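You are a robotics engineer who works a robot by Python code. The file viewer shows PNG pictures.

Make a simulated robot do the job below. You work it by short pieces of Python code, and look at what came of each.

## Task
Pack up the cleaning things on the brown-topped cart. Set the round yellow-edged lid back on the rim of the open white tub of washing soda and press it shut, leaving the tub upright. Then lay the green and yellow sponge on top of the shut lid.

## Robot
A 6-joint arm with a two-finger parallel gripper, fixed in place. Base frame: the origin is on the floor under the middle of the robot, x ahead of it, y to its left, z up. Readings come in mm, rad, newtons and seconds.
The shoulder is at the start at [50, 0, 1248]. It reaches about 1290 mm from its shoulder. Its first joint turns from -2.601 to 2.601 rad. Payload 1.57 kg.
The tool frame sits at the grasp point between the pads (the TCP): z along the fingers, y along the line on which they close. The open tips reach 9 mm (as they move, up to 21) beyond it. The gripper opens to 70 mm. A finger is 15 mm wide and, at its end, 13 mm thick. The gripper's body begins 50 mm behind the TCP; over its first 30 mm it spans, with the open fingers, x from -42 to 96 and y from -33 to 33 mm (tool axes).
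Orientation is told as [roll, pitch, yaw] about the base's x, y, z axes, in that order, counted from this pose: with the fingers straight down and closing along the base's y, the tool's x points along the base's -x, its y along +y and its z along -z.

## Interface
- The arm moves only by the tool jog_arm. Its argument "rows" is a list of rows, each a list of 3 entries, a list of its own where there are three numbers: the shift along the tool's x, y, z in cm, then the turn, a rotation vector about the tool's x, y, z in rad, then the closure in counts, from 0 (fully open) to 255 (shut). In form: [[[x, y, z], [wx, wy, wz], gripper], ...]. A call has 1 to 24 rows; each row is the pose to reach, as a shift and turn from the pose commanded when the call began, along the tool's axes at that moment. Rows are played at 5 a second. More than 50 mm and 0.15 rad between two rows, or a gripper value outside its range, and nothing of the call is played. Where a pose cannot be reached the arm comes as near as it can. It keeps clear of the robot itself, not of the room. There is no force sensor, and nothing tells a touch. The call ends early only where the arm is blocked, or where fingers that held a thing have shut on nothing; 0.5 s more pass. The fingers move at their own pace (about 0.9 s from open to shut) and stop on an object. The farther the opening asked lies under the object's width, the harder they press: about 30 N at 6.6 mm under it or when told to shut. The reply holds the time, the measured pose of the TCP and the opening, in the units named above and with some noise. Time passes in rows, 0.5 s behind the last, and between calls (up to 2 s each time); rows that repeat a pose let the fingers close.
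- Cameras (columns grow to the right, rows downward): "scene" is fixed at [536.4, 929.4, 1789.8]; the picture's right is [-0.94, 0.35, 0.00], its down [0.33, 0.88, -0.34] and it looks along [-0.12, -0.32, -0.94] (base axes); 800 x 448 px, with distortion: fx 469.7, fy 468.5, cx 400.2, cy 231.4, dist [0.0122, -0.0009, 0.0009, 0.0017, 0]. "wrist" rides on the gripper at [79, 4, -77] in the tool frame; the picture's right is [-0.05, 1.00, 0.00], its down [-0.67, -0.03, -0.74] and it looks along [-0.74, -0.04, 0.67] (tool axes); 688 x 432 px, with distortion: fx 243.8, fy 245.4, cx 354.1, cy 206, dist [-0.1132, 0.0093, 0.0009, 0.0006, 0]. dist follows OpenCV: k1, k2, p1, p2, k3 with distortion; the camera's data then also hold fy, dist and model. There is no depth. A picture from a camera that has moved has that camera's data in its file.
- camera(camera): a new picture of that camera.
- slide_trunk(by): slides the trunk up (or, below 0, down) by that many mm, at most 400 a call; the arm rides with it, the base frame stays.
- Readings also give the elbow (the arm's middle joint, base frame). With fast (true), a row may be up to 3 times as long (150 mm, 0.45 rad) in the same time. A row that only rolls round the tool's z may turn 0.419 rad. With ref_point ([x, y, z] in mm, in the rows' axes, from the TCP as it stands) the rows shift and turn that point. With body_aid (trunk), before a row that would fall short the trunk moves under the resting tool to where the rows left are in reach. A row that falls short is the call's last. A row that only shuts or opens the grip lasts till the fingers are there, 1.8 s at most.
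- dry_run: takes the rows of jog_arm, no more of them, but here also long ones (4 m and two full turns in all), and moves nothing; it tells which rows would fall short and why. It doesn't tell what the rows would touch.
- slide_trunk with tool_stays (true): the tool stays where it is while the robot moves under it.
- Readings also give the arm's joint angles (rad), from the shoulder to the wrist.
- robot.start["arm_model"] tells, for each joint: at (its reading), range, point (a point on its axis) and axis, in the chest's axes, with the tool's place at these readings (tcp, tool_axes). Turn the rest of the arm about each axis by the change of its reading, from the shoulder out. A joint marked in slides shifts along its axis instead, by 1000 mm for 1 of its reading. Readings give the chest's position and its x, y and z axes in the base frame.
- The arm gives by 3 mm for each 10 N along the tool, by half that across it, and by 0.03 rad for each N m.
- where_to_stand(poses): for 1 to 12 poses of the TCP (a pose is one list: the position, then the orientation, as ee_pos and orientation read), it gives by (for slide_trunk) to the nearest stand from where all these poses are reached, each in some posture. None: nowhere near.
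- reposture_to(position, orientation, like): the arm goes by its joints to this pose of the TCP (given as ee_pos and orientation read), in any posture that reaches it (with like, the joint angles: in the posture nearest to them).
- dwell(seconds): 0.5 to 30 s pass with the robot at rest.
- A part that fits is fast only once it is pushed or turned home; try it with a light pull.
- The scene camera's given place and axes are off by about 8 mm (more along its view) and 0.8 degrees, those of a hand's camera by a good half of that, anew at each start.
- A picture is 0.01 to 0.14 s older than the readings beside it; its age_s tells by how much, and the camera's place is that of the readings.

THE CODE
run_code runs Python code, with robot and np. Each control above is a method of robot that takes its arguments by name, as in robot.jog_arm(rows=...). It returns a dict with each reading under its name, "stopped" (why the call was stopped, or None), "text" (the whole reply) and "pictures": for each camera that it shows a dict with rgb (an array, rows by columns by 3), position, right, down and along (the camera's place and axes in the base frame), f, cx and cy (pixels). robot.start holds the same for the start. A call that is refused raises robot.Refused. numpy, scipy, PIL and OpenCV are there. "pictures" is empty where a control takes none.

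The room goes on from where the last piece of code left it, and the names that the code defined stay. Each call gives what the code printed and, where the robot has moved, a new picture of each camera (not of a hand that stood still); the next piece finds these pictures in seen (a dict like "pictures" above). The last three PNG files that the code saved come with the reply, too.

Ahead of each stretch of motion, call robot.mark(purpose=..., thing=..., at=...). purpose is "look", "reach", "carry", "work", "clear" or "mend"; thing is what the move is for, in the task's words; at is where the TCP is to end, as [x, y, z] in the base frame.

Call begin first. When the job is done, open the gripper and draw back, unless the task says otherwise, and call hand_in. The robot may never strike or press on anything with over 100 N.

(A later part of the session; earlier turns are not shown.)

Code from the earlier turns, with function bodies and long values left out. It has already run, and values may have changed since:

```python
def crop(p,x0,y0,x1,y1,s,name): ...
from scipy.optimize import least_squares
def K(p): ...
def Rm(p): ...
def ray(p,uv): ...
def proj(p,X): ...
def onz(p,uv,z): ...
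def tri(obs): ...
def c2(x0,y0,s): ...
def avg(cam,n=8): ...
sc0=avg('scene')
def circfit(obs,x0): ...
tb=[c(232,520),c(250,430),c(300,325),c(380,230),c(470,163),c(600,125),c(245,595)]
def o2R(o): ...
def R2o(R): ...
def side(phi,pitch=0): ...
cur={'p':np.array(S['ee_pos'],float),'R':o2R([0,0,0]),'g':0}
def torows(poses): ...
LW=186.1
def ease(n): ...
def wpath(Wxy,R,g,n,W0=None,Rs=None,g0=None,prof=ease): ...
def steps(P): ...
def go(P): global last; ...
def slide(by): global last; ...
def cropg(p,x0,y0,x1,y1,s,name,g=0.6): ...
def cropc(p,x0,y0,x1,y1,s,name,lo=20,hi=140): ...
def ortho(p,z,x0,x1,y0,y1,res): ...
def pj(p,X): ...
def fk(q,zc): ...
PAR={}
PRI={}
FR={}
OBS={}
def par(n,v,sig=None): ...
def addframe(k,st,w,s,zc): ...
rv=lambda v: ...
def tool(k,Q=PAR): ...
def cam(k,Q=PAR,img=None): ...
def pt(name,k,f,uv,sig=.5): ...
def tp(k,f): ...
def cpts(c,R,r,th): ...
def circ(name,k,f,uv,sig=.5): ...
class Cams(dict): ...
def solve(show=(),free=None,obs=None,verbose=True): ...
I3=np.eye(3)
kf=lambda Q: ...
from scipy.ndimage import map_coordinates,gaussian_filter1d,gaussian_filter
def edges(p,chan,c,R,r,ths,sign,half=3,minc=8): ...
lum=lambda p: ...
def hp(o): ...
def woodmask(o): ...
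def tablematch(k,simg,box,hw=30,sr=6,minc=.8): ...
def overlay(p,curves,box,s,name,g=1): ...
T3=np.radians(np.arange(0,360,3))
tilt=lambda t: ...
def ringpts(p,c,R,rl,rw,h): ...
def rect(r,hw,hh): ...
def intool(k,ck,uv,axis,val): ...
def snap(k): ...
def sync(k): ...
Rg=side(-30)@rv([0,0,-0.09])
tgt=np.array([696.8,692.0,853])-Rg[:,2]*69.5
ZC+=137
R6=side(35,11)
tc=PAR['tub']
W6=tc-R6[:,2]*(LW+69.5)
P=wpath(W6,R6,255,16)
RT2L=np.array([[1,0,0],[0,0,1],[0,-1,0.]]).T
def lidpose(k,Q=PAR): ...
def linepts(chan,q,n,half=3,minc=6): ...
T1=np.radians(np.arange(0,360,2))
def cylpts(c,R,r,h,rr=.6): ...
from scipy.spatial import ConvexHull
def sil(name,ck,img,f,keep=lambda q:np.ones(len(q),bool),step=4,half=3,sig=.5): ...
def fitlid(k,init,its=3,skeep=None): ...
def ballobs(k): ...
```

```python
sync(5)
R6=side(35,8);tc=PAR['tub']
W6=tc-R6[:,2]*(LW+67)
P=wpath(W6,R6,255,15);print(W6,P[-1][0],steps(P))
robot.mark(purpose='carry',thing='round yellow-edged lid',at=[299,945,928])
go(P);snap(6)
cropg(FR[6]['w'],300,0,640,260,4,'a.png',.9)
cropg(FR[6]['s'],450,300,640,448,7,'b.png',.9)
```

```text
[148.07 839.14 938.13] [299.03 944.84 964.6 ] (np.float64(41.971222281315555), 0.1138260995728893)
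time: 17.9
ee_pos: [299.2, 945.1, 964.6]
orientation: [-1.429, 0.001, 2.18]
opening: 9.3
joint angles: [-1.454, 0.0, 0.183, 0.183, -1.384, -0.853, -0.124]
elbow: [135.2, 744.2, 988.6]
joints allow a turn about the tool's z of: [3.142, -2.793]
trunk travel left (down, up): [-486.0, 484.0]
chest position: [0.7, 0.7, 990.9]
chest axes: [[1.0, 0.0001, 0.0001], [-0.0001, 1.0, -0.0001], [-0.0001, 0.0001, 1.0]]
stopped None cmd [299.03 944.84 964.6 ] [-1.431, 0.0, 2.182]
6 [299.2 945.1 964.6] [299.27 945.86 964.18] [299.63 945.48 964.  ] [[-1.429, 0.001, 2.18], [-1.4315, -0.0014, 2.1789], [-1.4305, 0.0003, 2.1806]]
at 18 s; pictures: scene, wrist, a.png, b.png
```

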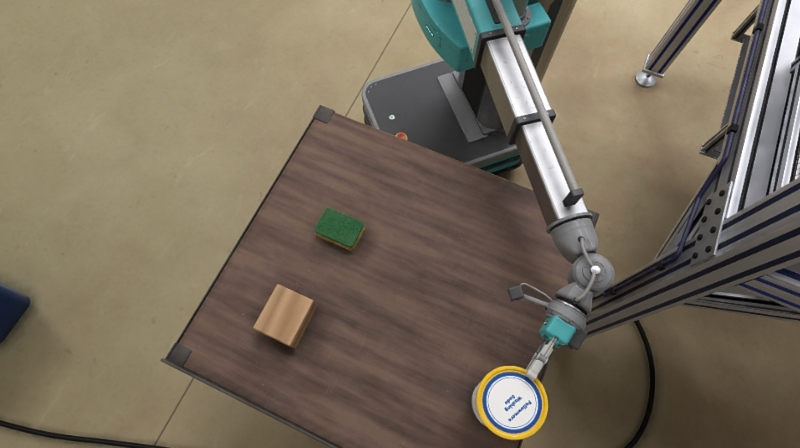

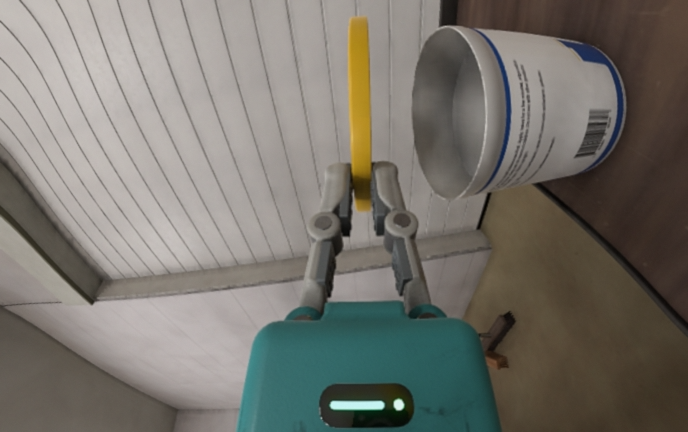

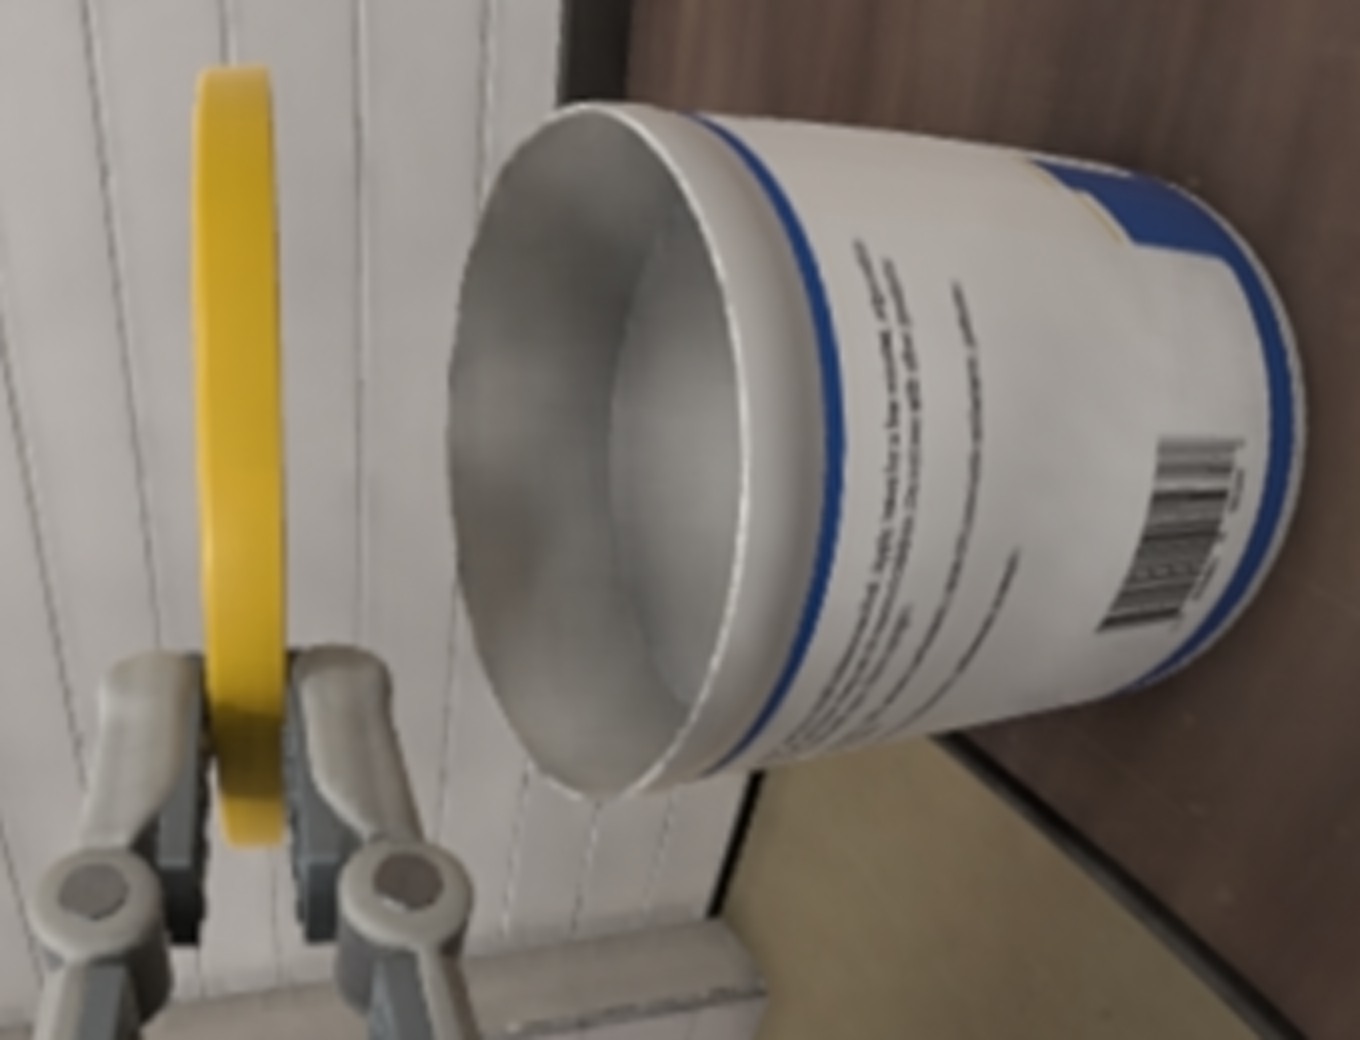

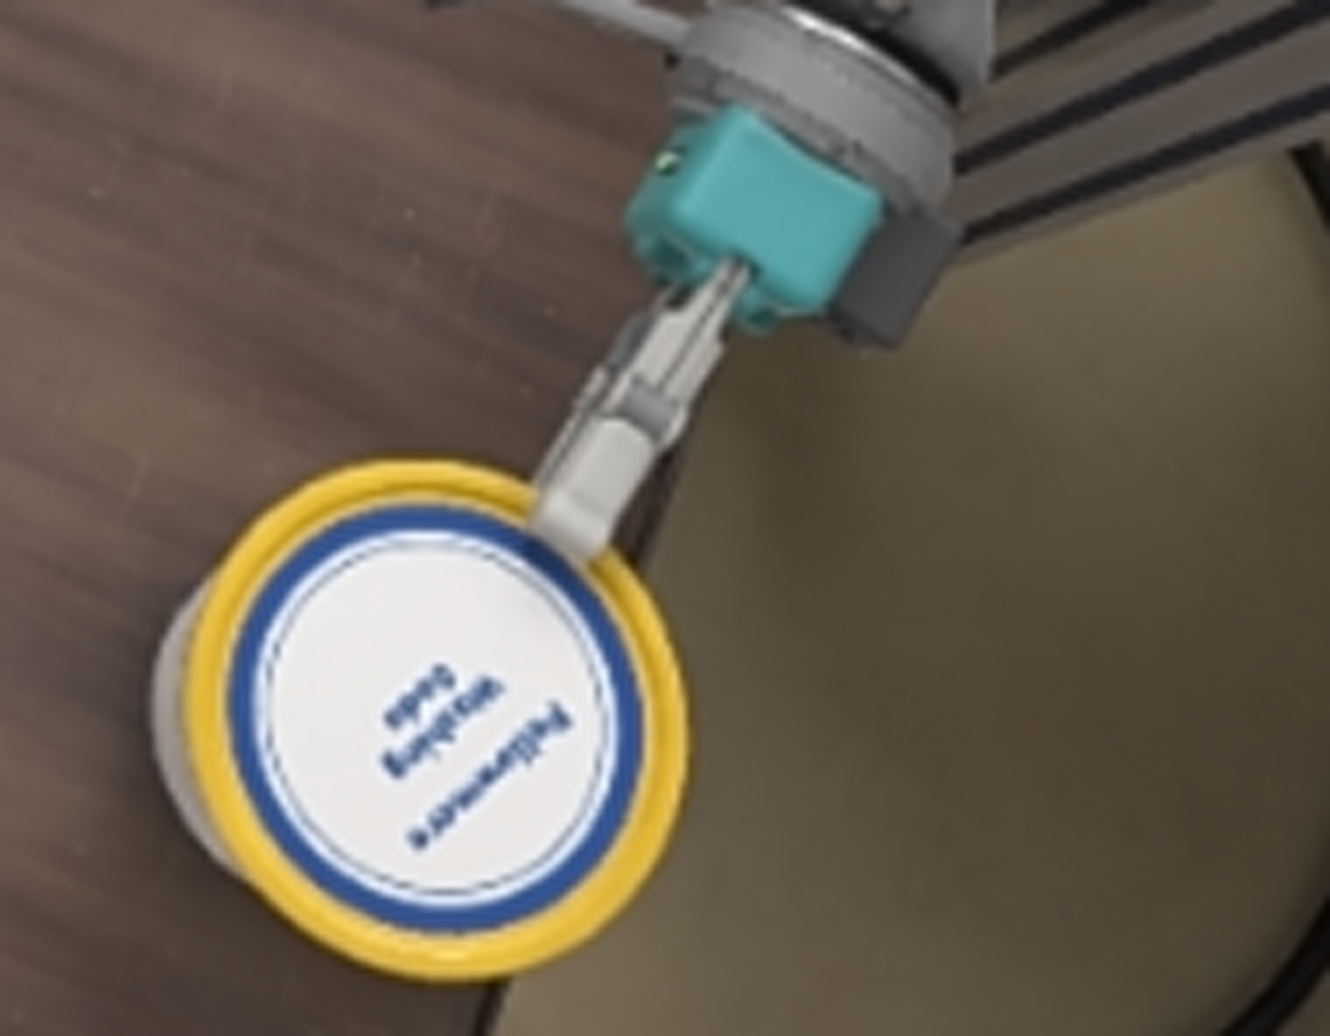

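```python
ballobs(6);fitlid(6,PAR['lh5'])
x4=c2(300,0,4)
rimf=lambda Q:(Q['tub'],I3,Q['rt'][0])
circ('rimw6',6,rimf,[x4(*u) for u in [(595,101),(520,150),(470,250),(447,400),(457,570),(500,710),(560,790),(620,798),(680,165),(730,290),(746,450),(735,600),(690,725)]],.7)
solve(['tub','rt'],free=['tub','rt'],obs=['rimw6','tubs','tubw0'])
def ridge(p,c,R,r,ths,half=2.5):
    q=pj(p,cpts(c,R,r,ths));d=pj(p,cpts(c,R,r,ths+1e-3))-q;d/=np.linalg.norm(d,axis=1,keepdims=True);n=np.c_[d[:,1],-d[:,0]]
    s=np.arange(-half-1.5,half+1.51,.1);L=q[:,None]+n[:,None]*s[None,:,None];V=map_coordinates(lum(p),[L[...,1],L[...,0]],order=3)
    return np.array([l[15+np.argmax(v[15:-15])] for l,v in zip(L,V)])
for it in range(2):
    p=cam(6);d=p['position']-PAR['tub'];a0=np.arctan2(d[1],d[0])
    far=edges(p,lum(p),*rimf(PAR),a0+np.radians(np.arange(90,271,6)),0,2,5)
    circ('rimw6',6,lambda Q:(Q['tub'],I3,Q['rt'][0]-.5),far)
    circ('rimn6',6,lambda Q:(Q['tub'],I3,Q['rt'][0]-.3),ridge(p,*rimf(PAR),a0+np.radians(np.arange(-66,67,6))))
    cone=lambda Q:np.vstack([cpts(Q['tub'],I3,Q['rt'][0],T1),cpts(np.r_[Q['tub'][:2],Q['tz']+1],I3,Q['rb'][0],T1)])
    uv6=sil('tubsil6',6,None,cone,lambda q:q[:,0]>452,step=6)
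    uvs=sil('tubs','s',sc0,cone,step=4,half=2)
    uv0=sil('tubb0',0,None,cone,step=5,half=2)
    tablematch(6,sc0,(200,700,750,1200),hw=22)
    solve(['sc','wc','lh5','lh6','Ro','hl','hlab','rl','tz','tub','rt','rb','f6'] if it else [],verbose=it==1)
overlay(cam(6),[(cone(PAR),(255,0,0)),(cylpts(*lidpose(6),PAR['Ro'][0],PAR['hl'][0]),(255,0,0))],(330,0,640,230),5,'a.png')
overlay(cam('s'),[(cone(PAR),(255,0,0))],(460,360,550,448),10,'b.png')
c,R=lidpose(6);print(c,R[:,2],side(35).T@R[:,2]*100)
```

```text
ball 6 [-1.03 -1.33]
{'rimw6': 1.0, 'tubs': 1.5, 'tubw0': 1.4}
tub [352.399, 984.699, 902.058] +- [0.329, 0.595, 0.346]
rt [54.578] +- [0.254]
numpy/_core/fromnumeric.py:3860: RuntimeWarning: Mean of empty slice.
  return _methods._mean(a, axis=axis, dtype=dtype,
numpy/_core/_methods.py:144: RuntimeWarning: invalid value encountered in scalar divide
  ret = ret.dtype.type(ret / rcount)
numpy/_core/_methods.py:222: RuntimeWarning: Degrees of freedom <= 0 for slice
  ret = _var(a, axis=axis, dtype=dtype, out=out, ddof=ddof,
numpy/_core/_methods.py:180: RuntimeWarning: invalid value encountered in divide
  arrmean = um.true_divide(arrmean, div, out=arrmean,
numpy/_core/_methods.py:214: RuntimeWarning: invalid value encountered in scalar divide
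  ret = ret.dtype.type(ret / rcount)
6 0 nan nan
6 0 nan nan
{'fing0': 1.0, 'fing2': 0.6, 'ball1': 0.5, 'ball2': 0.5, 'kn1': 0.4, 'kn2': 0.1, 'sps0': 0.4, 'spw0': 0.4, 'sps1': 0.4, 'spw1': 0.2, 'sps2': 0.1, 'spw2': 0.1, 'sps3': 0.7, 'spw3': 0.8, 'bAs': 0.0, 'bAw': 0.1, 'bBs': 0.8, 'bBw': 0.6, 'txs0': 1.1, 'txw0': 1.5, 'txs1': 0.3, 'txw1': 0.3, 'txs2': 0.6, 'txw2': 0.7, 'txs3': 0.6, 'txw3': 0.6, 'los': 0.3, 'lis': 0.2, 'low2': 0.4, 'tab0': 0.3, 'tab2': 0.3, 'liw2': 0.3, 'bBw2': 0.1, 'tubs': 0.8, 'tubw0': 0.6, 'tubb0': 1.9, 'ball3': 0.1, 'ball4': 0.6, 'ball5': 0.3, 'lsw4': 0.6, 'lrl4': 0.2, 'lrw4': 0.2, 'lsw5': 0.8, 'lrl5': 0.2, 'lrw5': 0.2, 'tab5': 0.3, 'ball6': 0.4, 'lsw6': 1.0, 'lrl6': 0.3, 'lrw6': 0.2, 'rimw6': 0.7, 'rimn6': 0.9, 'tubsil6': 2.3}
sc [2.7557, -5.323, 4.6448, 0.0125, -0.001, 0.0006] +- [1.02, 1.327, 1.288, 0.001, 0.001, 0.001]
wc [1.6468, -3.1499, 2.0257, -0.0027, -0.0001, -0.0007] +- [0.442, 0.152, 0.418, 0.001, 0.001, 0.001]
lh5 [2.056, 2.374, 68.523, -0.027, -0.02] +- [0.441, 0.343, 0.542, 0.004, 0.005]
lh6 [1.945, 2.822, 68.806, -0.042, -0.015] +- [0.447, 0.184, 0.542, 0.002, 0.003]
Ro [57.558] +- [0.186]
hl [8.833] +- [0.044]
hlab [3.847] +- [0.63]
rl [48.158] +- [0.109]
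tz [796.034] +- [0.586]
tub [353.45, 983.456, 901.855] +- [0.47, 0.603, 0.463]
rt [54.594] +- [0.147]
rb [48.414] +- [0.166]
f6 [0.569, -1.324, 0.32, 0.0, 0.003, -0.0] +- [0.472, 0.561, 0.433, 0.001, 0.001, 0.001]
[356.64 981.31 951.95] [0.14 0.12 0.98] [ -1.33 -98.29  18.36]
at 18 s; pictures: a.png, b.png
```

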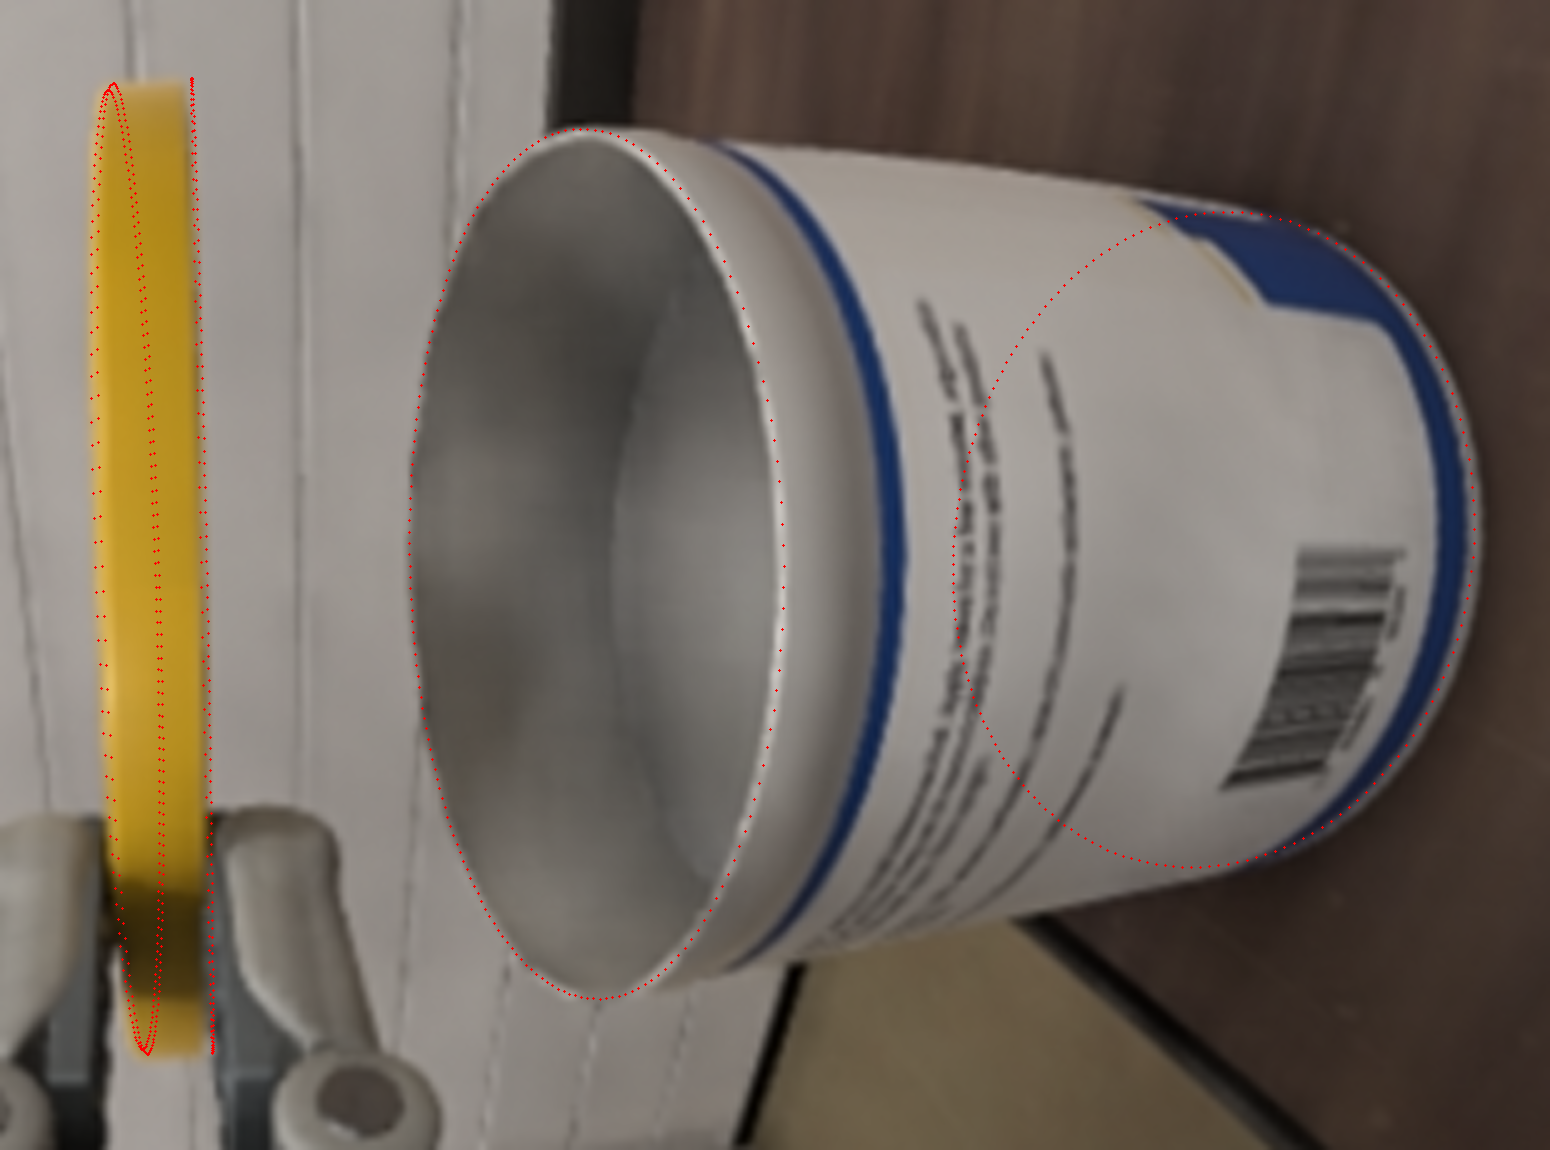

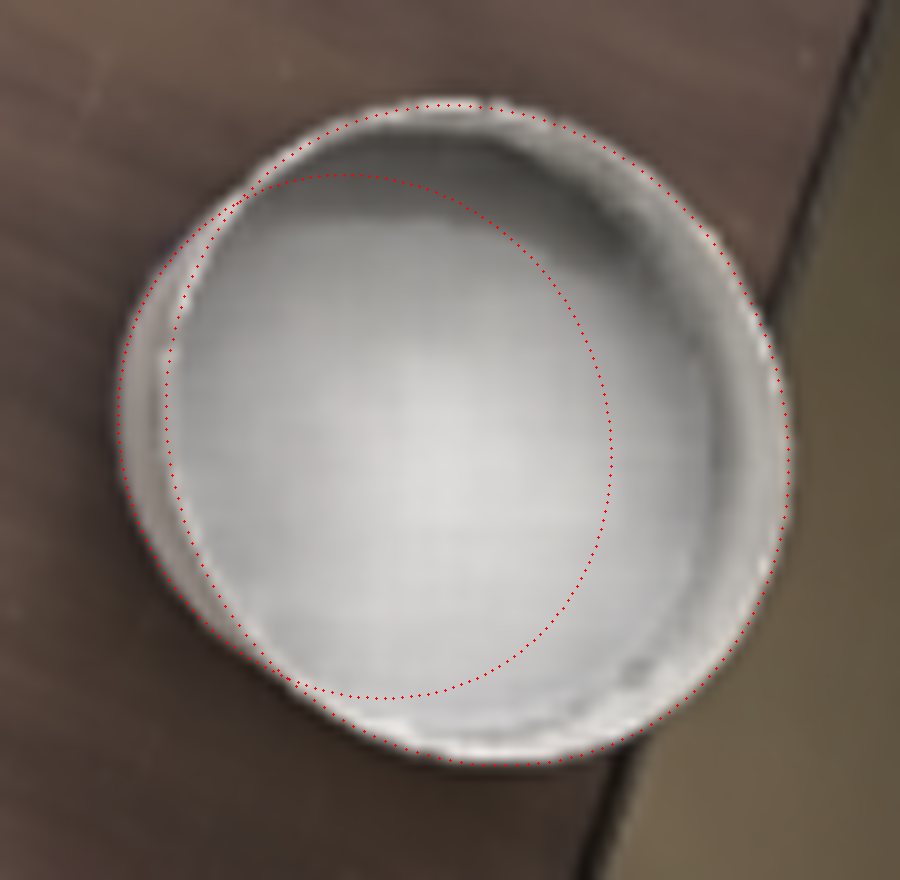

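```python
par('zb',797,3);par('bias',0,.7)
basef=lambda Q:(np.r_[Q['tub'][:2],Q['zb']],I3,Q['rb'][0])
circ('tubsil6',6,basef,uv6[uv6[:,0]>600],1.)
q=pj(cam('s'),cpts(*rimf(PAR),np.radians(np.arange(0,360,.5))));m=np.min(np.linalg.norm(uvs[:,None]-q[None],axis=2),1)<1.2;m&=uvs[:,0]>488
circ('tubs','s',lambda Q:(Q['tub'],I3,Q['rt'][0]+Q['bias'][0]),uvs[m])
circ('tubs2','s',lambda Q:(Q['tub'],I3,Q['rt'][0]-.5),ridge(cam('s'),*rimf(PAR),np.radians(np.arange(-60,30,10)),1.2),.7)
OBS.pop('tubb0');circ('tubb0',0,basef,tb,1.)
solve(['sc','wc','lh5','lh6','Ro','hl','hlab','rl','tz','zb','bias','tub','rt','rb','f6'])
c,R=lidpose(6);print(c,R[:,2],side(35).T@R[:,2]*100,side(35).T@(c-PAR['tub']))
print('lower finger',intool(6,6,[x4(300,650),x4(340,644),x4(375,655),x4(391,685),x4(392,740),x4(418,835),x4(470,890)],0,7))
cropg(FR[6]['w'],330,140,480,250,9,'a.png',.9)
cropg(FR[6]['w'],335,5,505,75,9,'b.png',.9)
```

```text
{'fing0': 1.0, 'fing2': 0.5, 'ball1': 0.3, 'ball2': 0.4, 'kn1': 0.5, 'kn2': 0.1, 'sps0': 0.4, 'spw0': 0.4, 'sps1': 0.4, 'spw1': 0.2, 'sps2': 0.1, 'spw2': 0.1, 'sps3': 0.7, 'spw3': 0.7, 'bAs': 0.1, 'bAw': 0.1, 'bBs': 0.7, 'bBw': 0.6, 'txs0': 1.1, 'txw0': 1.5, 'txs1': 0.3, 'txw1': 0.3, 'txs2': 0.6, 'txw2': 0.7, 'txs3': 0.5, 'txw3': 0.6, 'los': 0.3, 'lis': 0.2, 'low2': 0.4, 'tab0': 0.2, 'tab2': 0.3, 'liw2': 0.3, 'bBw2': 0.1, 'tubs': 0.6, 'tubw0': 0.7, 'ball3': 0.3, 'ball4': 0.3, 'ball5': 0.1, 'lsw4': 0.6, 'lrl4': 0.3, 'lrw4': 0.2, 'lsw5': 0.8, 'lrl5': 0.2, 'lrw5': 0.2, 'tab5': 0.2, 'ball6': 0.2, 'lsw6': 1.0, 'lrl6': 0.3, 'lrw6': 0.2, 'rimw6': 0.7, 'rimn6': 0.8, 'tubsil6': 1.2, 'tubs2': 0.5, 'tubb0': 0.5}
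sc [3.503, -8.2836, 3.9131, 0.0089, -0.0018, 0.0014] +- [1.132, 1.326, 1.266, 0.001, 0.001, 0.001]
wc [1.23, -3.2754, 2.0957, -0.001, 0.001, -0.0007] +- [0.449, 0.157, 0.448, 0.001, 0.001, 0.001]
lh5 [1.8, 2.437, 68.9, -0.028, -0.021] +- [0.445, 0.342, 0.55, 0.004, 0.005]
lh6 [1.571, 2.891, 69.328, -0.043, -0.016] +- [0.46, 0.182, 0.567, 0.002, 0.004]
Ro [57.637] +- [0.207]
hl [8.844] +- [0.046]
hlab [3.886] +- [0.644]
rl [48.259] +- [0.109]
tz [795.291] +- [0.608]
zb [795.73] +- [1.264]
bias [0.334] +- [0.249]
tub [353.359, 983.64, 901.92] +- [0.454, 0.614, 0.536]
rt [54.633] +- [0.203]
rb [47.797] +- [0.746]
f6 [0.359, -1.372, 0.418, -0.0, 0.001, -0.0] +- [0.457, 0.572, 0.513, 0.001, 0.001, 0.001]
[356.66 981.84 951.98] [0.14 0.12 0.98] [ -1.52 -98.29  18.36] [  3.37 -50.06   1.67]
lower finger [[  7.     6.83  18.78]
 [  7.    11.72  19.66]
 [  7.    15.7   17.32]
 [  7.    16.93  11.74]
 [  7.    15.93   2.59]
 [  7.    16.88 -11.14]
 [  7.    20.87 -18.22]]
at 18 s; pictures: a.png, b.png
```

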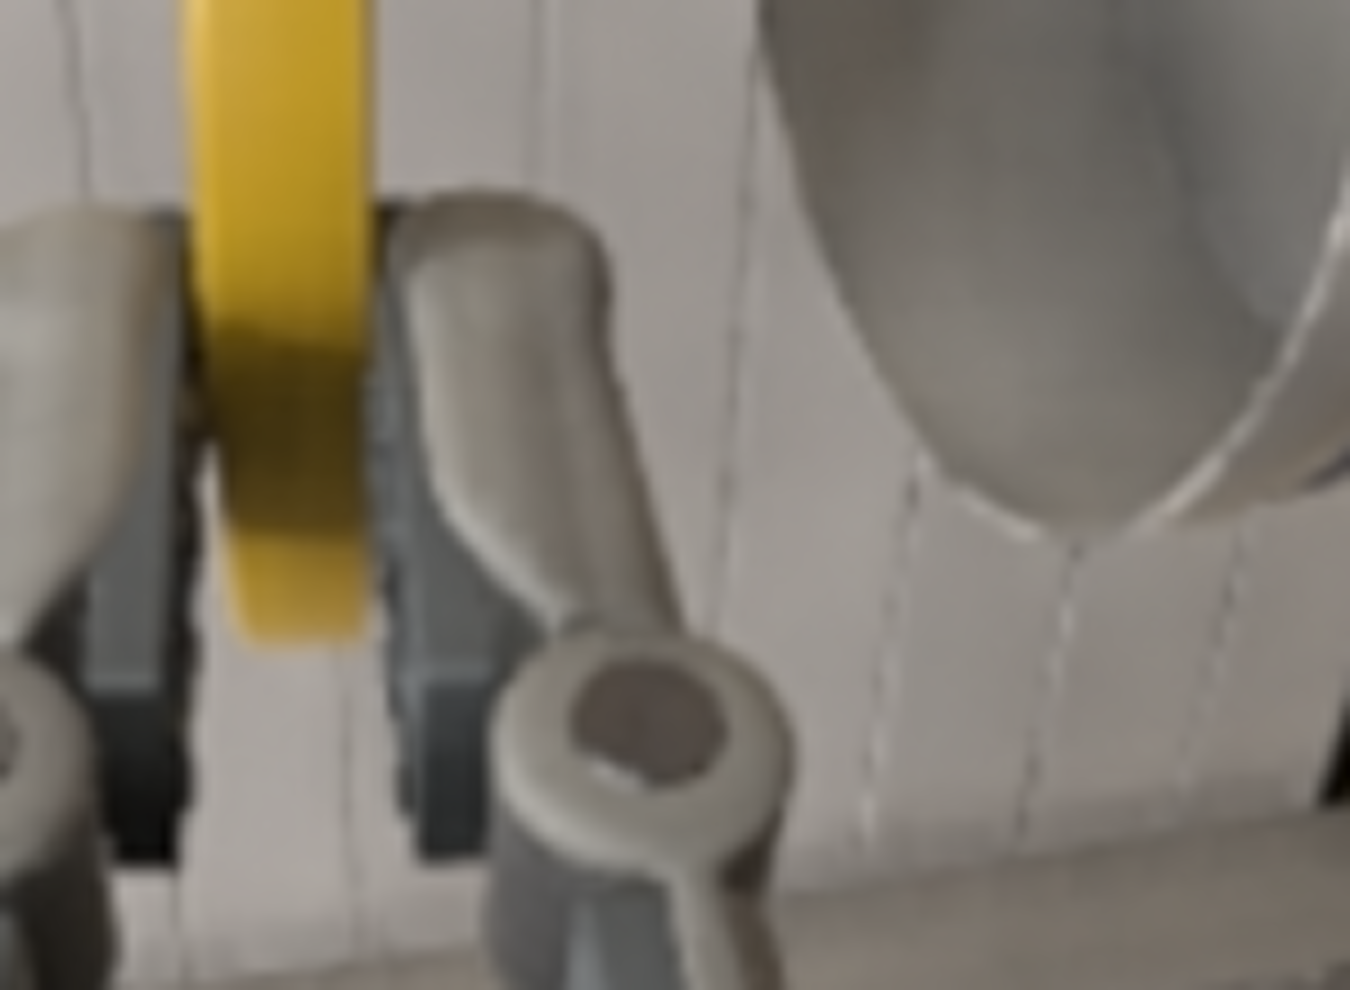

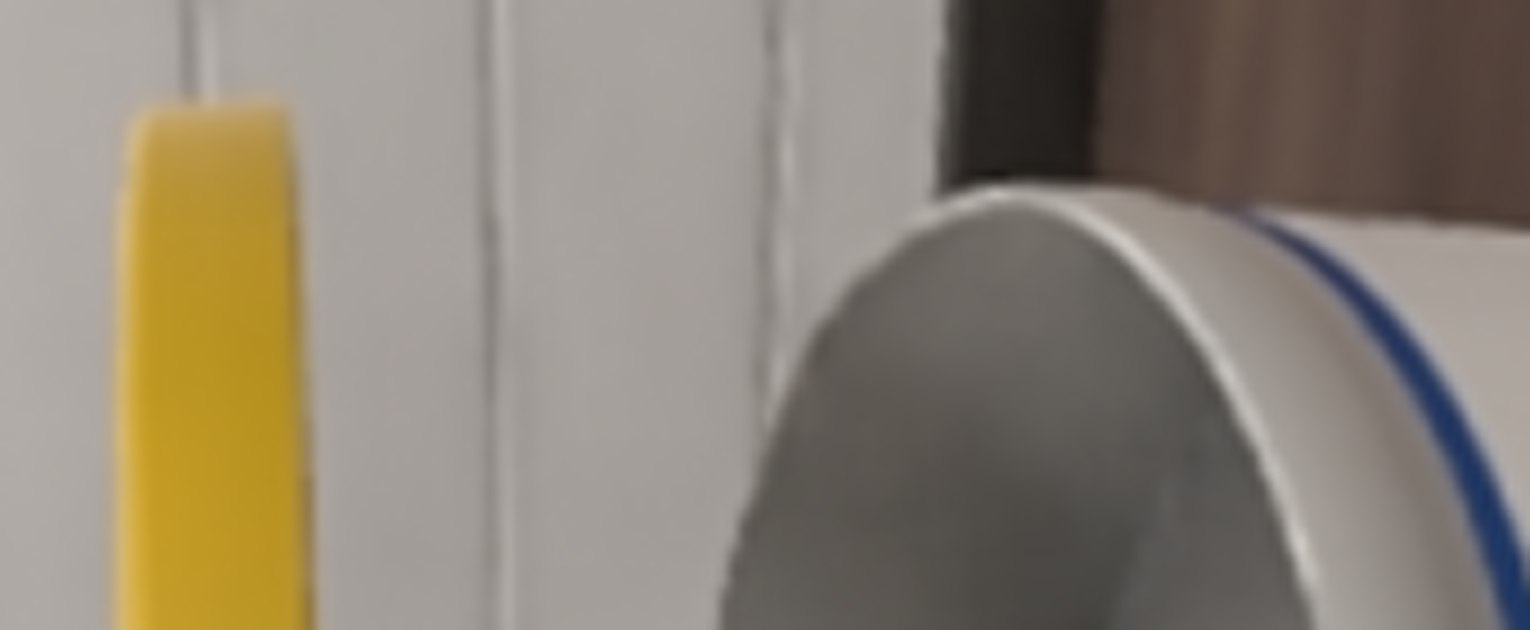

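```python
H=side(35)
def rel(k):
    c,R=lidpose(k);t,Rt=tool(k);d=H.T@(c-PAR['tub']);n=H.T@R[:,2]
    b=cpts(c-R[:,2]*PAR['hl'][0]/2,R,56.5,T3)
    print('lat %.2f along %.2f up %.2f | roll %.1f tilt %.1f | lowest skirt %.1f finger gap %.1f'%(d[0],d[2],-d[1],np.degrees(n[0]),np.degrees(np.arcsin(n[2])),b[:,2].min()-PAR['tub'][2],(t+Rt@[0,17,11])[2]-PAR['tub'][2]))
    return d,n
d,n=rel(6);sync(6)
Rn=cur['R']@rv([0,0,0.014])
Wn=cur['W']-H[:,0]*(d[0]-.1)+H[:,2]*(2.9-d[2])
P=wpath(Wn,Rn,255,2)
v=PAR['lh6'];print('pred normal',H.T@(Rn@RT2L@tilt(v[3:]))[:,2]*100)
robot.mark(purpose='carry',thing='round yellow-edged lid',at=[float(P[-1][0][0]),float(P[-1][0][1]),924.5])
go(P)
slide(-40);ZC-=40
snap(7);ballobs(7);fitlid(7,PAR['lh6'])
cropg(FR[7]['w'],300,0,640,260,4,'a.png',.9)
rel(7)
```

```text
lat 3.37 along 1.67 up 50.06 | roll -0.9 tilt 10.6 | lowest skirt 35.3 finger gap 44.3
pred normal [ -0.12 -98.3   18.36]
time: 18.6
ee_pos: [298.5, 947.5, 964.5]
orientation: [-1.429, -0.013, 2.181]
opening: 9.3
joint angles: [-1.456, 0.0, 0.183, 0.183, -1.382, -0.853, -0.112]
elbow: [137.3, 744.1, 987.8]
joints allow a turn about the tool's z of: [2.967, -2.793]
trunk travel left (down, up): [-486.0, 484.0]
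chest position: [0.6, 0.7, 990.9]
chest axes: [[1.0, 0.0001, 0.0001], [-0.0001, 1.0, -0.0001], [-0.0001, 0.0001, 1.0]]
stopped None cmd [298.93 947.49 964.61] [-1.429, -0.014, 2.178]
time: 19.5
ee_pos: [300.4, 948.6, 923.7]
orientation: [-1.432, -0.013, 2.181]
opening: 9.3
joint angles: [-1.456, 0.0, 0.183, 0.183, -1.388, -0.852, -0.108]
elbow: [137.5, 742.9, 949.1]
trunk travel left (down, up): [-446.0, 524.0]
chest position: [0.8, 1.1, 950.0]
chest axes: [[1.0, 0.0001, 0.0], [-0.0001, 1.0, -0.0002], [0.0, 0.0002, 1.0]]
stopped None cmd [298.93 947.49 924.61]
7 [300.4 948.6 923.7] [298.31 949.26 923.77] [297.74 946.12 924.57] [[-1.432, -0.013, 2.181], [-1.4353, -0.0132, 2.1808], [-1.4336, -0.013, 2.1814]]
ball 7 [0.18 0.18]
lat -0.72 along 2.86 up 10.17 | roll 0.0 tilt 9.9 | lowest skirt -4.0 finger gap 3.9
at 19 s; pictures: scene, wrist, a.png
```

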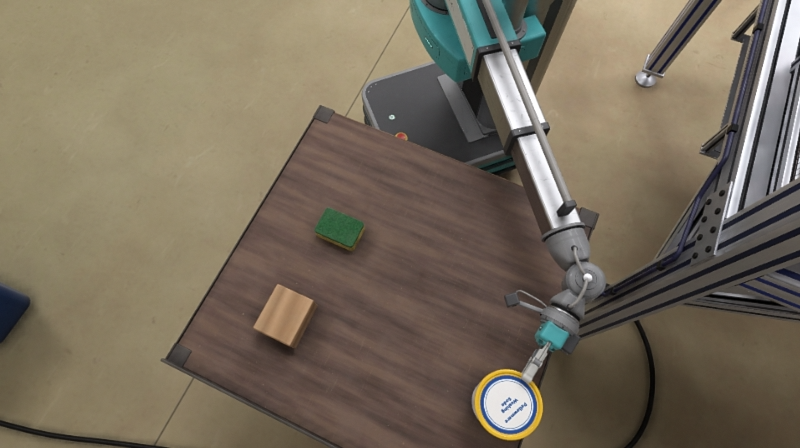

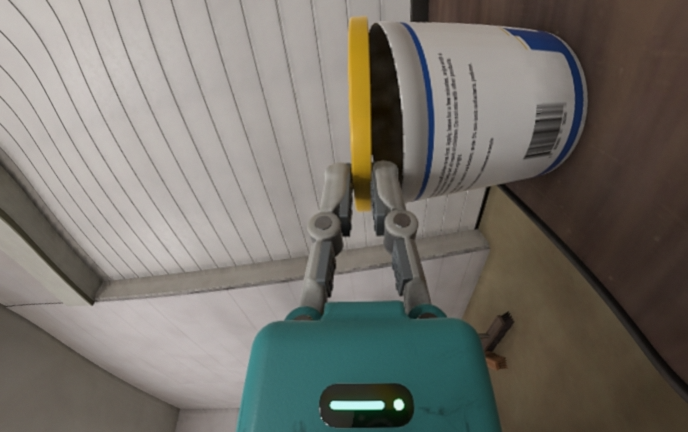

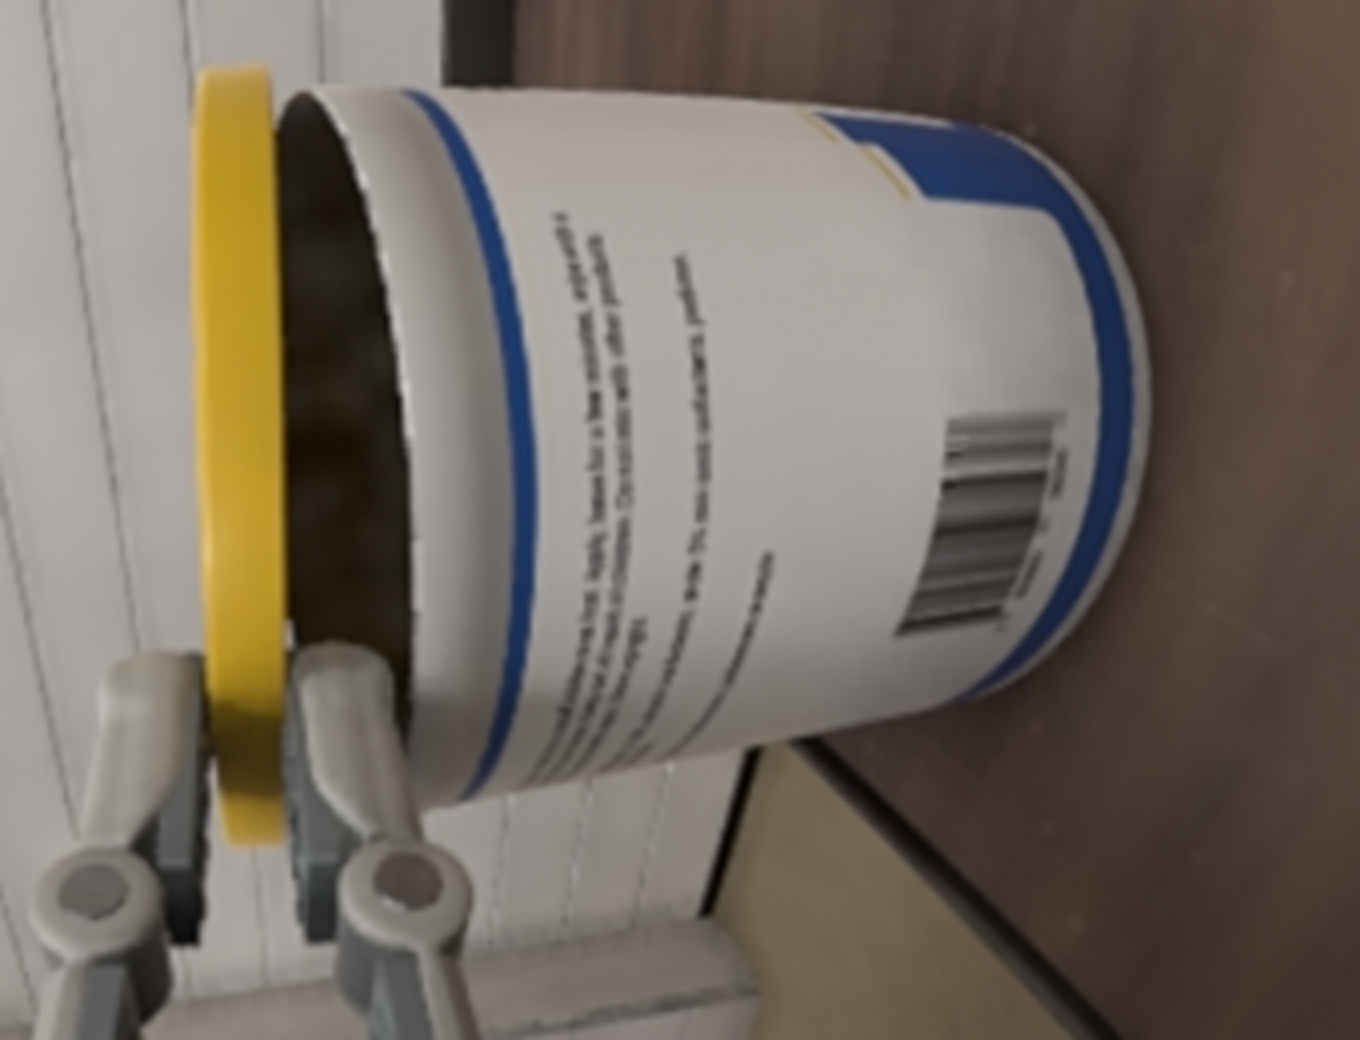

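```python
par('band',[54,889,53.8,886])
def bandobs(k,tubn='tub',lo=-62,hi=62,half=3):
    p=cam(k);d=p['position']-PAR[tubn];a0=np.arctan2(d[1],d[0]);ths=a0+np.radians(np.arange(lo,hi+1,6))
    for i,sg in((0,0),(2,0)):
        f=lambda Q,i=i:(np.r_[Q[tubn][:2],Q['band'][i+1]],I3,Q['band'][i])
        c,R,r=f(PAR);q=pj(p,cpts(c,R,r,ths));dn=pj(p,cpts(c-[0,0,1],R,r,ths))-q;tg=pj(p,cpts(c,R,r,ths+1e-3))-q;tg/=np.linalg.norm(tg,axis=1,keepdims=True)
        n=np.c_[tg[:,1],-tg[:,0]];n*=np.sign((n*dn).sum(1))[:,None];s=np.arange(-half,half+.01,.1);L=q[:,None]+n[:,None]*s[None,:,None]
        g=gaussian_filter1d(map_coordinates(lum(p),[L[...,1],L[...,0]],order=3,mode='nearest'),4,order=1,axis=1,mode='nearest')*(10 if i else -10)
        j=g.argmax(1);m=(j>3)&(j<len(s)-4)&(g.max(1)>8)
        circ('band%s_%d'%(k,i),k,f,L[np.arange(len(j)),j][m])
for k,U,V in [(6,[(740,150),(805,300),(826,450),(810,620),(760,725)],[(750,148),(820,295),(845,450),(826,622),(768,732)]),(7,[(440,125),(492,280),(513,500),(503,700)],[(455,120),(513,280),(536,500),(523,700)])]:
    circ('band%s_0'%k,k,lambda Q:(np.r_[Q['tub'][:2],Q['band'][1]],I3,Q['band'][0]),[x4(*u) for u in U]);circ('band%s_2'%k,k,lambda Q:(np.r_[Q['tub'][:2],Q['band'][3]],I3,Q['band'][2]),[x4(*u) for u in V])
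solve(['band'],free=['band'],obs=[o for o in OBS if o.startswith('band')])
PRI['f7']=(np.zeros(6),np.array([1,1,.7,.0015,.0015,.0015]))
for it in range(2):
    bandobs(6);bandobs(7);p=cam(7);d=p['position']-PAR['tub'];a0=np.arctan2(d[1],d[0])
    circ('rimn7',7,lambda Q:(Q['tub'],I3,Q['rt'][0]-1),edges(p,lum(p),*rimf(PAR),a0+np.radians(np.arange(-24,100,6)),0,2.5))
    fitlid(7,PAR['lh7'],1)
    solve(['sc','wc','lh6','lh7','band','tub','rt','Ro','f6','f7'] if it else [],verbose=False)
rel(6);rel(7)
dif=np.abs(FR[7]['w']['rgbf']-FR[6]['w']['rgbf'])
for row in (25,60,100,140):
    print(row,[np.round(lum(FR[k]['w'])[row,345:353]).astype(int).tolist() for k in (5,6,7)])
overlay(cam(7),[(cpts(*rimf(PAR),T1),(0,255,0)),(cylpts(*lidpose(7),PAR['Ro'][0],PAR['hl'][0]),(255,0,0))],(320,0,470,230),5,'a.png')
overlay(cam('s',img=FR[7]['s']),[(cpts(*rimf(PAR),T1),(0,160,0)),(cylpts(*lidpose(7),PAR['Ro'][0],PAR['hl'][0])[180:],(255,0,0))],(460,355,560,448),11,'b.png')
```

```text
{'band6_0': 2.3, 'band6_2': 2.7, 'band7_0': 0.9, 'band7_2': 1.3}
band [54.813, 891.194, 54.24, 888.429] +- [0.424, 0.29, 0.446, 0.311]
sc [3.6569, -8.5986, 4.0448, 0.0088, -0.0018, 0.0016] +- [1.1, 1.29, 1.209, 0.001, 0.001, 0.001]
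wc [1.4687, -3.1921, 2.1361, -0.0011, 0.0002, -0.0006] +- [0.424, 0.149, 0.438, 0.001, 0.001, 0.001]
lh6 [1.502, 2.91, 69.416, -0.043, -0.017] +- [0.43, 0.18, 0.53, 0.002, 0.004]
lh7 [1.553, 2.495, 69.013, -0.036, -0.011] +- [0.415, 0.303, 0.537, 0.004, 0.004]
band [53.591, 890.709, 53.455, 887.999] +- [0.232, 0.48, 0.225, 0.482]
tub [353.412, 983.392, 902.218] +- [0.428, 0.564, 0.459]
rt [54.765] +- [0.189]
Ro [57.508] +- [0.197]
f6 [0.29, -1.655, 0.672, 0.0, 0.001, -0.0] +- [0.41, 0.52, 0.457, 0.001, 0.001, 0.001]
f7 [0.323, 0.257, -0.396, 0.0, -0.0, -0.001] +- [0.428, 0.503, 0.44, 0.001, 0.001, 0.001]
lat 3.26 along 1.64 up 50.01 | roll -0.9 tilt 10.6 | lowest skirt 35.3 finger gap 44.3
lat -0.63 along 2.92 up 9.63 | roll 0.1 tilt 9.9 | lowest skirt -4.4 finger gap 3.2
25 [[93, 119, 130, 165, 183, 179, 169, 165], [166, 165, 164, 168, 170, 161, 148, 142], [161, 154, 134, 149, 166, 162, 148, 140]]
60 [[105, 101, 126, 183, 184, 169, 157, 153], [160, 159, 164, 174, 170, 160, 152, 147], [159, 159, 162, 172, 169, 159, 150, 145]]
100 [[113, 111, 117, 142, 175, 179, 167, 153], [166, 165, 165, 168, 175, 172, 165, 156], [164, 164, 164, 167, 173, 170, 162, 153]]
140 [[172, 173, 173, 174, 175, 171, 159, 146], [155, 156, 156, 156, 156, 168, 183, 184], [157, 157, 157, 156, 156, 168, 183, 184]]
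at 19 s; pictures: a.png, b.png
```

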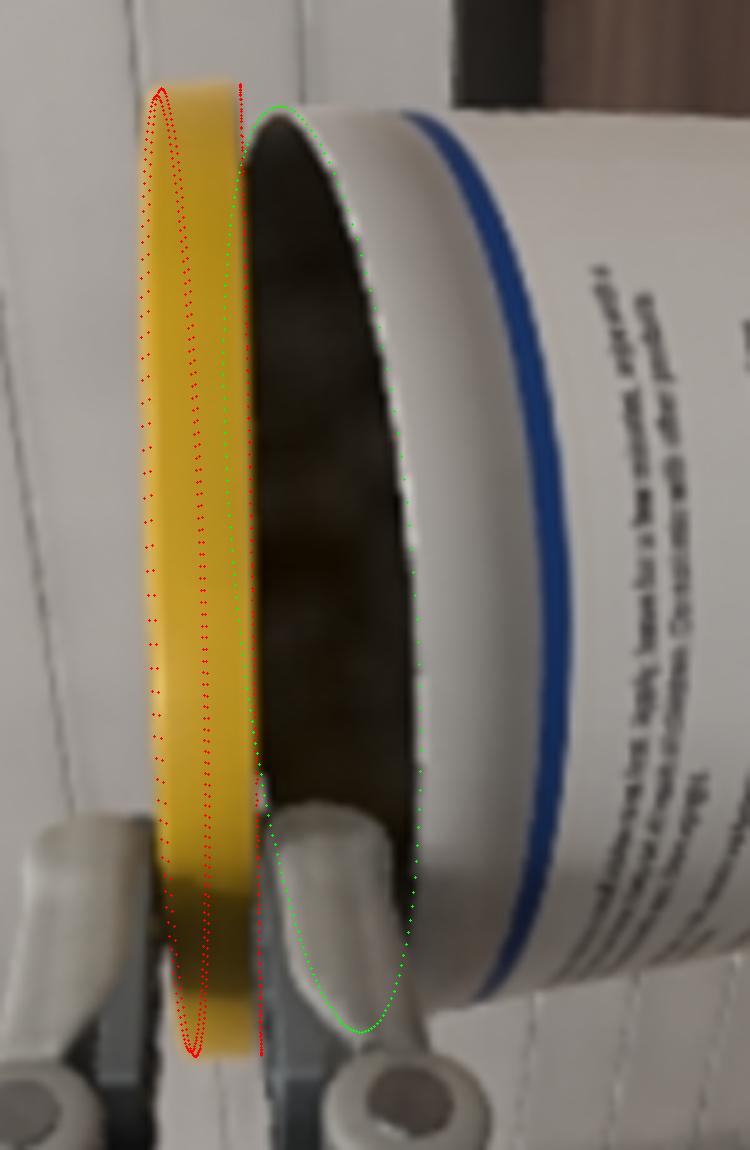

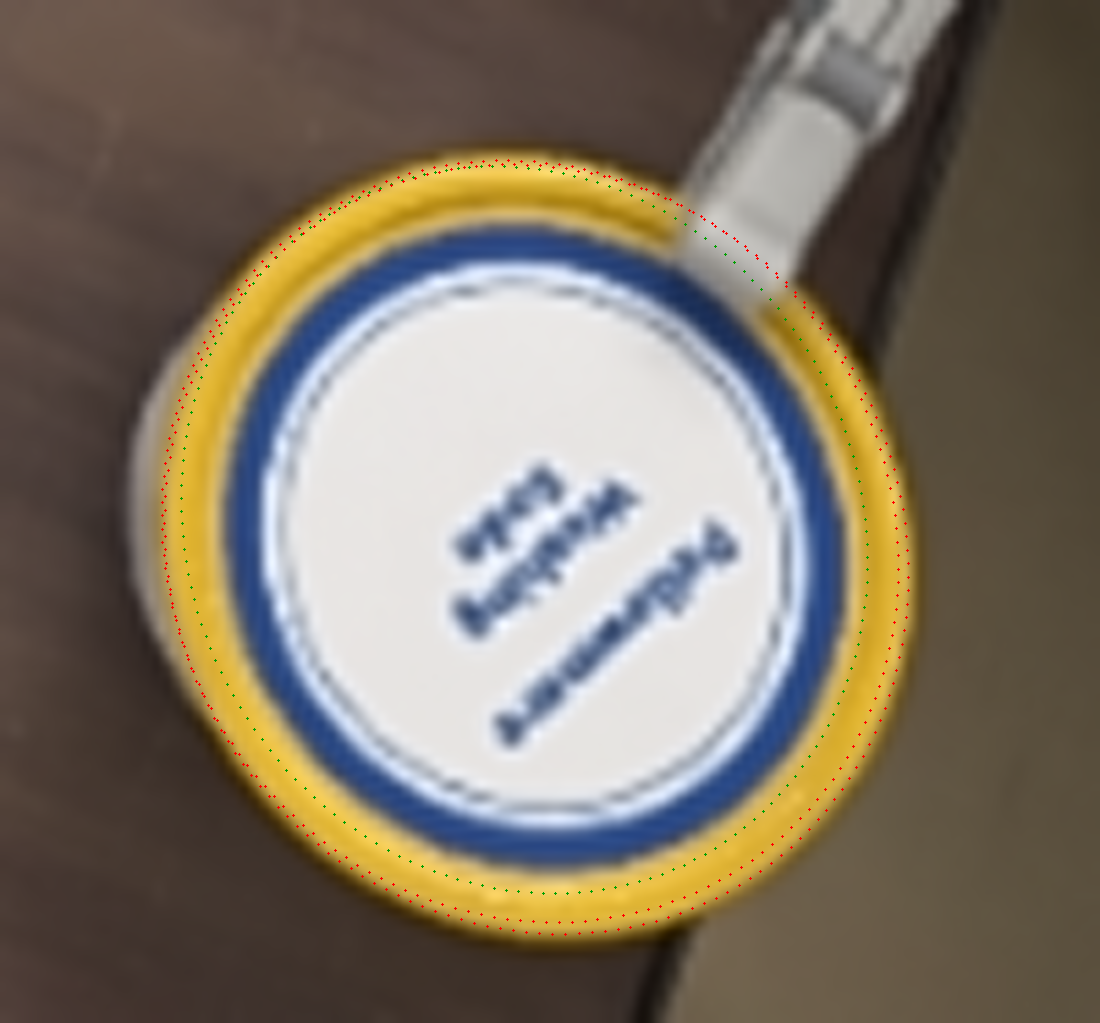

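```python
sync(7)
def pitchup(R,a): return rv(H[:,0]*a)@R
print('check',(pitchup(cur['R'],.01)-cur['R'])[2,2])
Rn=pitchup(cur['R'],.0025)
P=wpath(cur['W']+H[:,0]*.4-H[:,2]*2.7,Rn,255,2,prof=lambda n:[.8,1])
P+=[(P[-1][0],P[-1][1],205)]
robot.mark(purpose='carry',thing='round yellow-edged lid',at=[float(x) for x in P[-1][0]])
go(P)
def measure(k,init):
    snap(k);PRI['f%s'%k]=(np.zeros(6),np.array([1,1,.7,.0015,.0015,.0015]))
    ballobs(k);bandobs(k);fitlid(k,init)
    solve(['lh%s'%k,'f%s'%k],free=['lh%s'%k,'f%s'%k],obs=[o%k for o in('lsw%s','lrl%s','lrw%s','ball%s','band%s_0','band%s_2')])
    rel(k)
measure(8,PAR['lh7'])
overlay(cam(8),[(cpts(*rimf(PAR),T1),(0,255,0)),(cylpts(*lidpose(8),PAR['Ro'][0],PAR['hl'][0]),(255,0,0))],(310,0,480,240),5,'a.png')
```

```text
check 0.00991297722359491
time: 20.3
ee_pos: [297.2, 945.3, 924.9]
orientation: [-1.43, -0.013, 2.181]
opening: 13.2
joint angles: [-1.456, 0.0, 0.183, 0.183, -1.384, -0.853, -0.11]
elbow: [137.7, 740.6, 952.2]
joints allow a turn about the tool's z of: [2.967, -2.793]
trunk travel left (down, up): [-446.0, 524.0]
chest position: [0.1, 0.8, 951.1]
chest axes: [[1.0, 0.0001, 0.0001], [-0.0001, 1.0, -0.0001], [-0.0001, 0.0001, 1.0]]
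stopped None cmd [296.94 945.94 924.22] [-1.436, -0.013, 2.18]
8 [297.2 945.3 924.9] [296.32 946.94 925.9 ] [297.74 945.98 924.  ] [[-1.43, -0.013, 2.181], [-1.4295, -0.013, 2.1808], [-1.4305, -0.0135, 2.1806]]
ball 8 [-0.1  -0.15]
{'lsw8': 0.7, 'lrl8': 0.8, 'lrw8': 0.6, 'ball8': 0.7, 'band8_0': 0.4, 'band8_2': 0.3}
lh8 [2.002, -0.591, 69.218, 0.003, 0.031] +- [0.143, 0.131, 0.226, 0.001, 0.003]
f8 [0.638, -0.723, -0.049, -0.001, -0.001, -0.001] +- [0.156, 0.229, 0.129, 0.001, 0.001, 0.001]
lat 1.36 along 1.30 up 13.29 | roll 2.5 tilt 7.9 | lowest skirt -1.2 finger gap 4.1
at 20 s; pictures: scene, wrist, a.png
```

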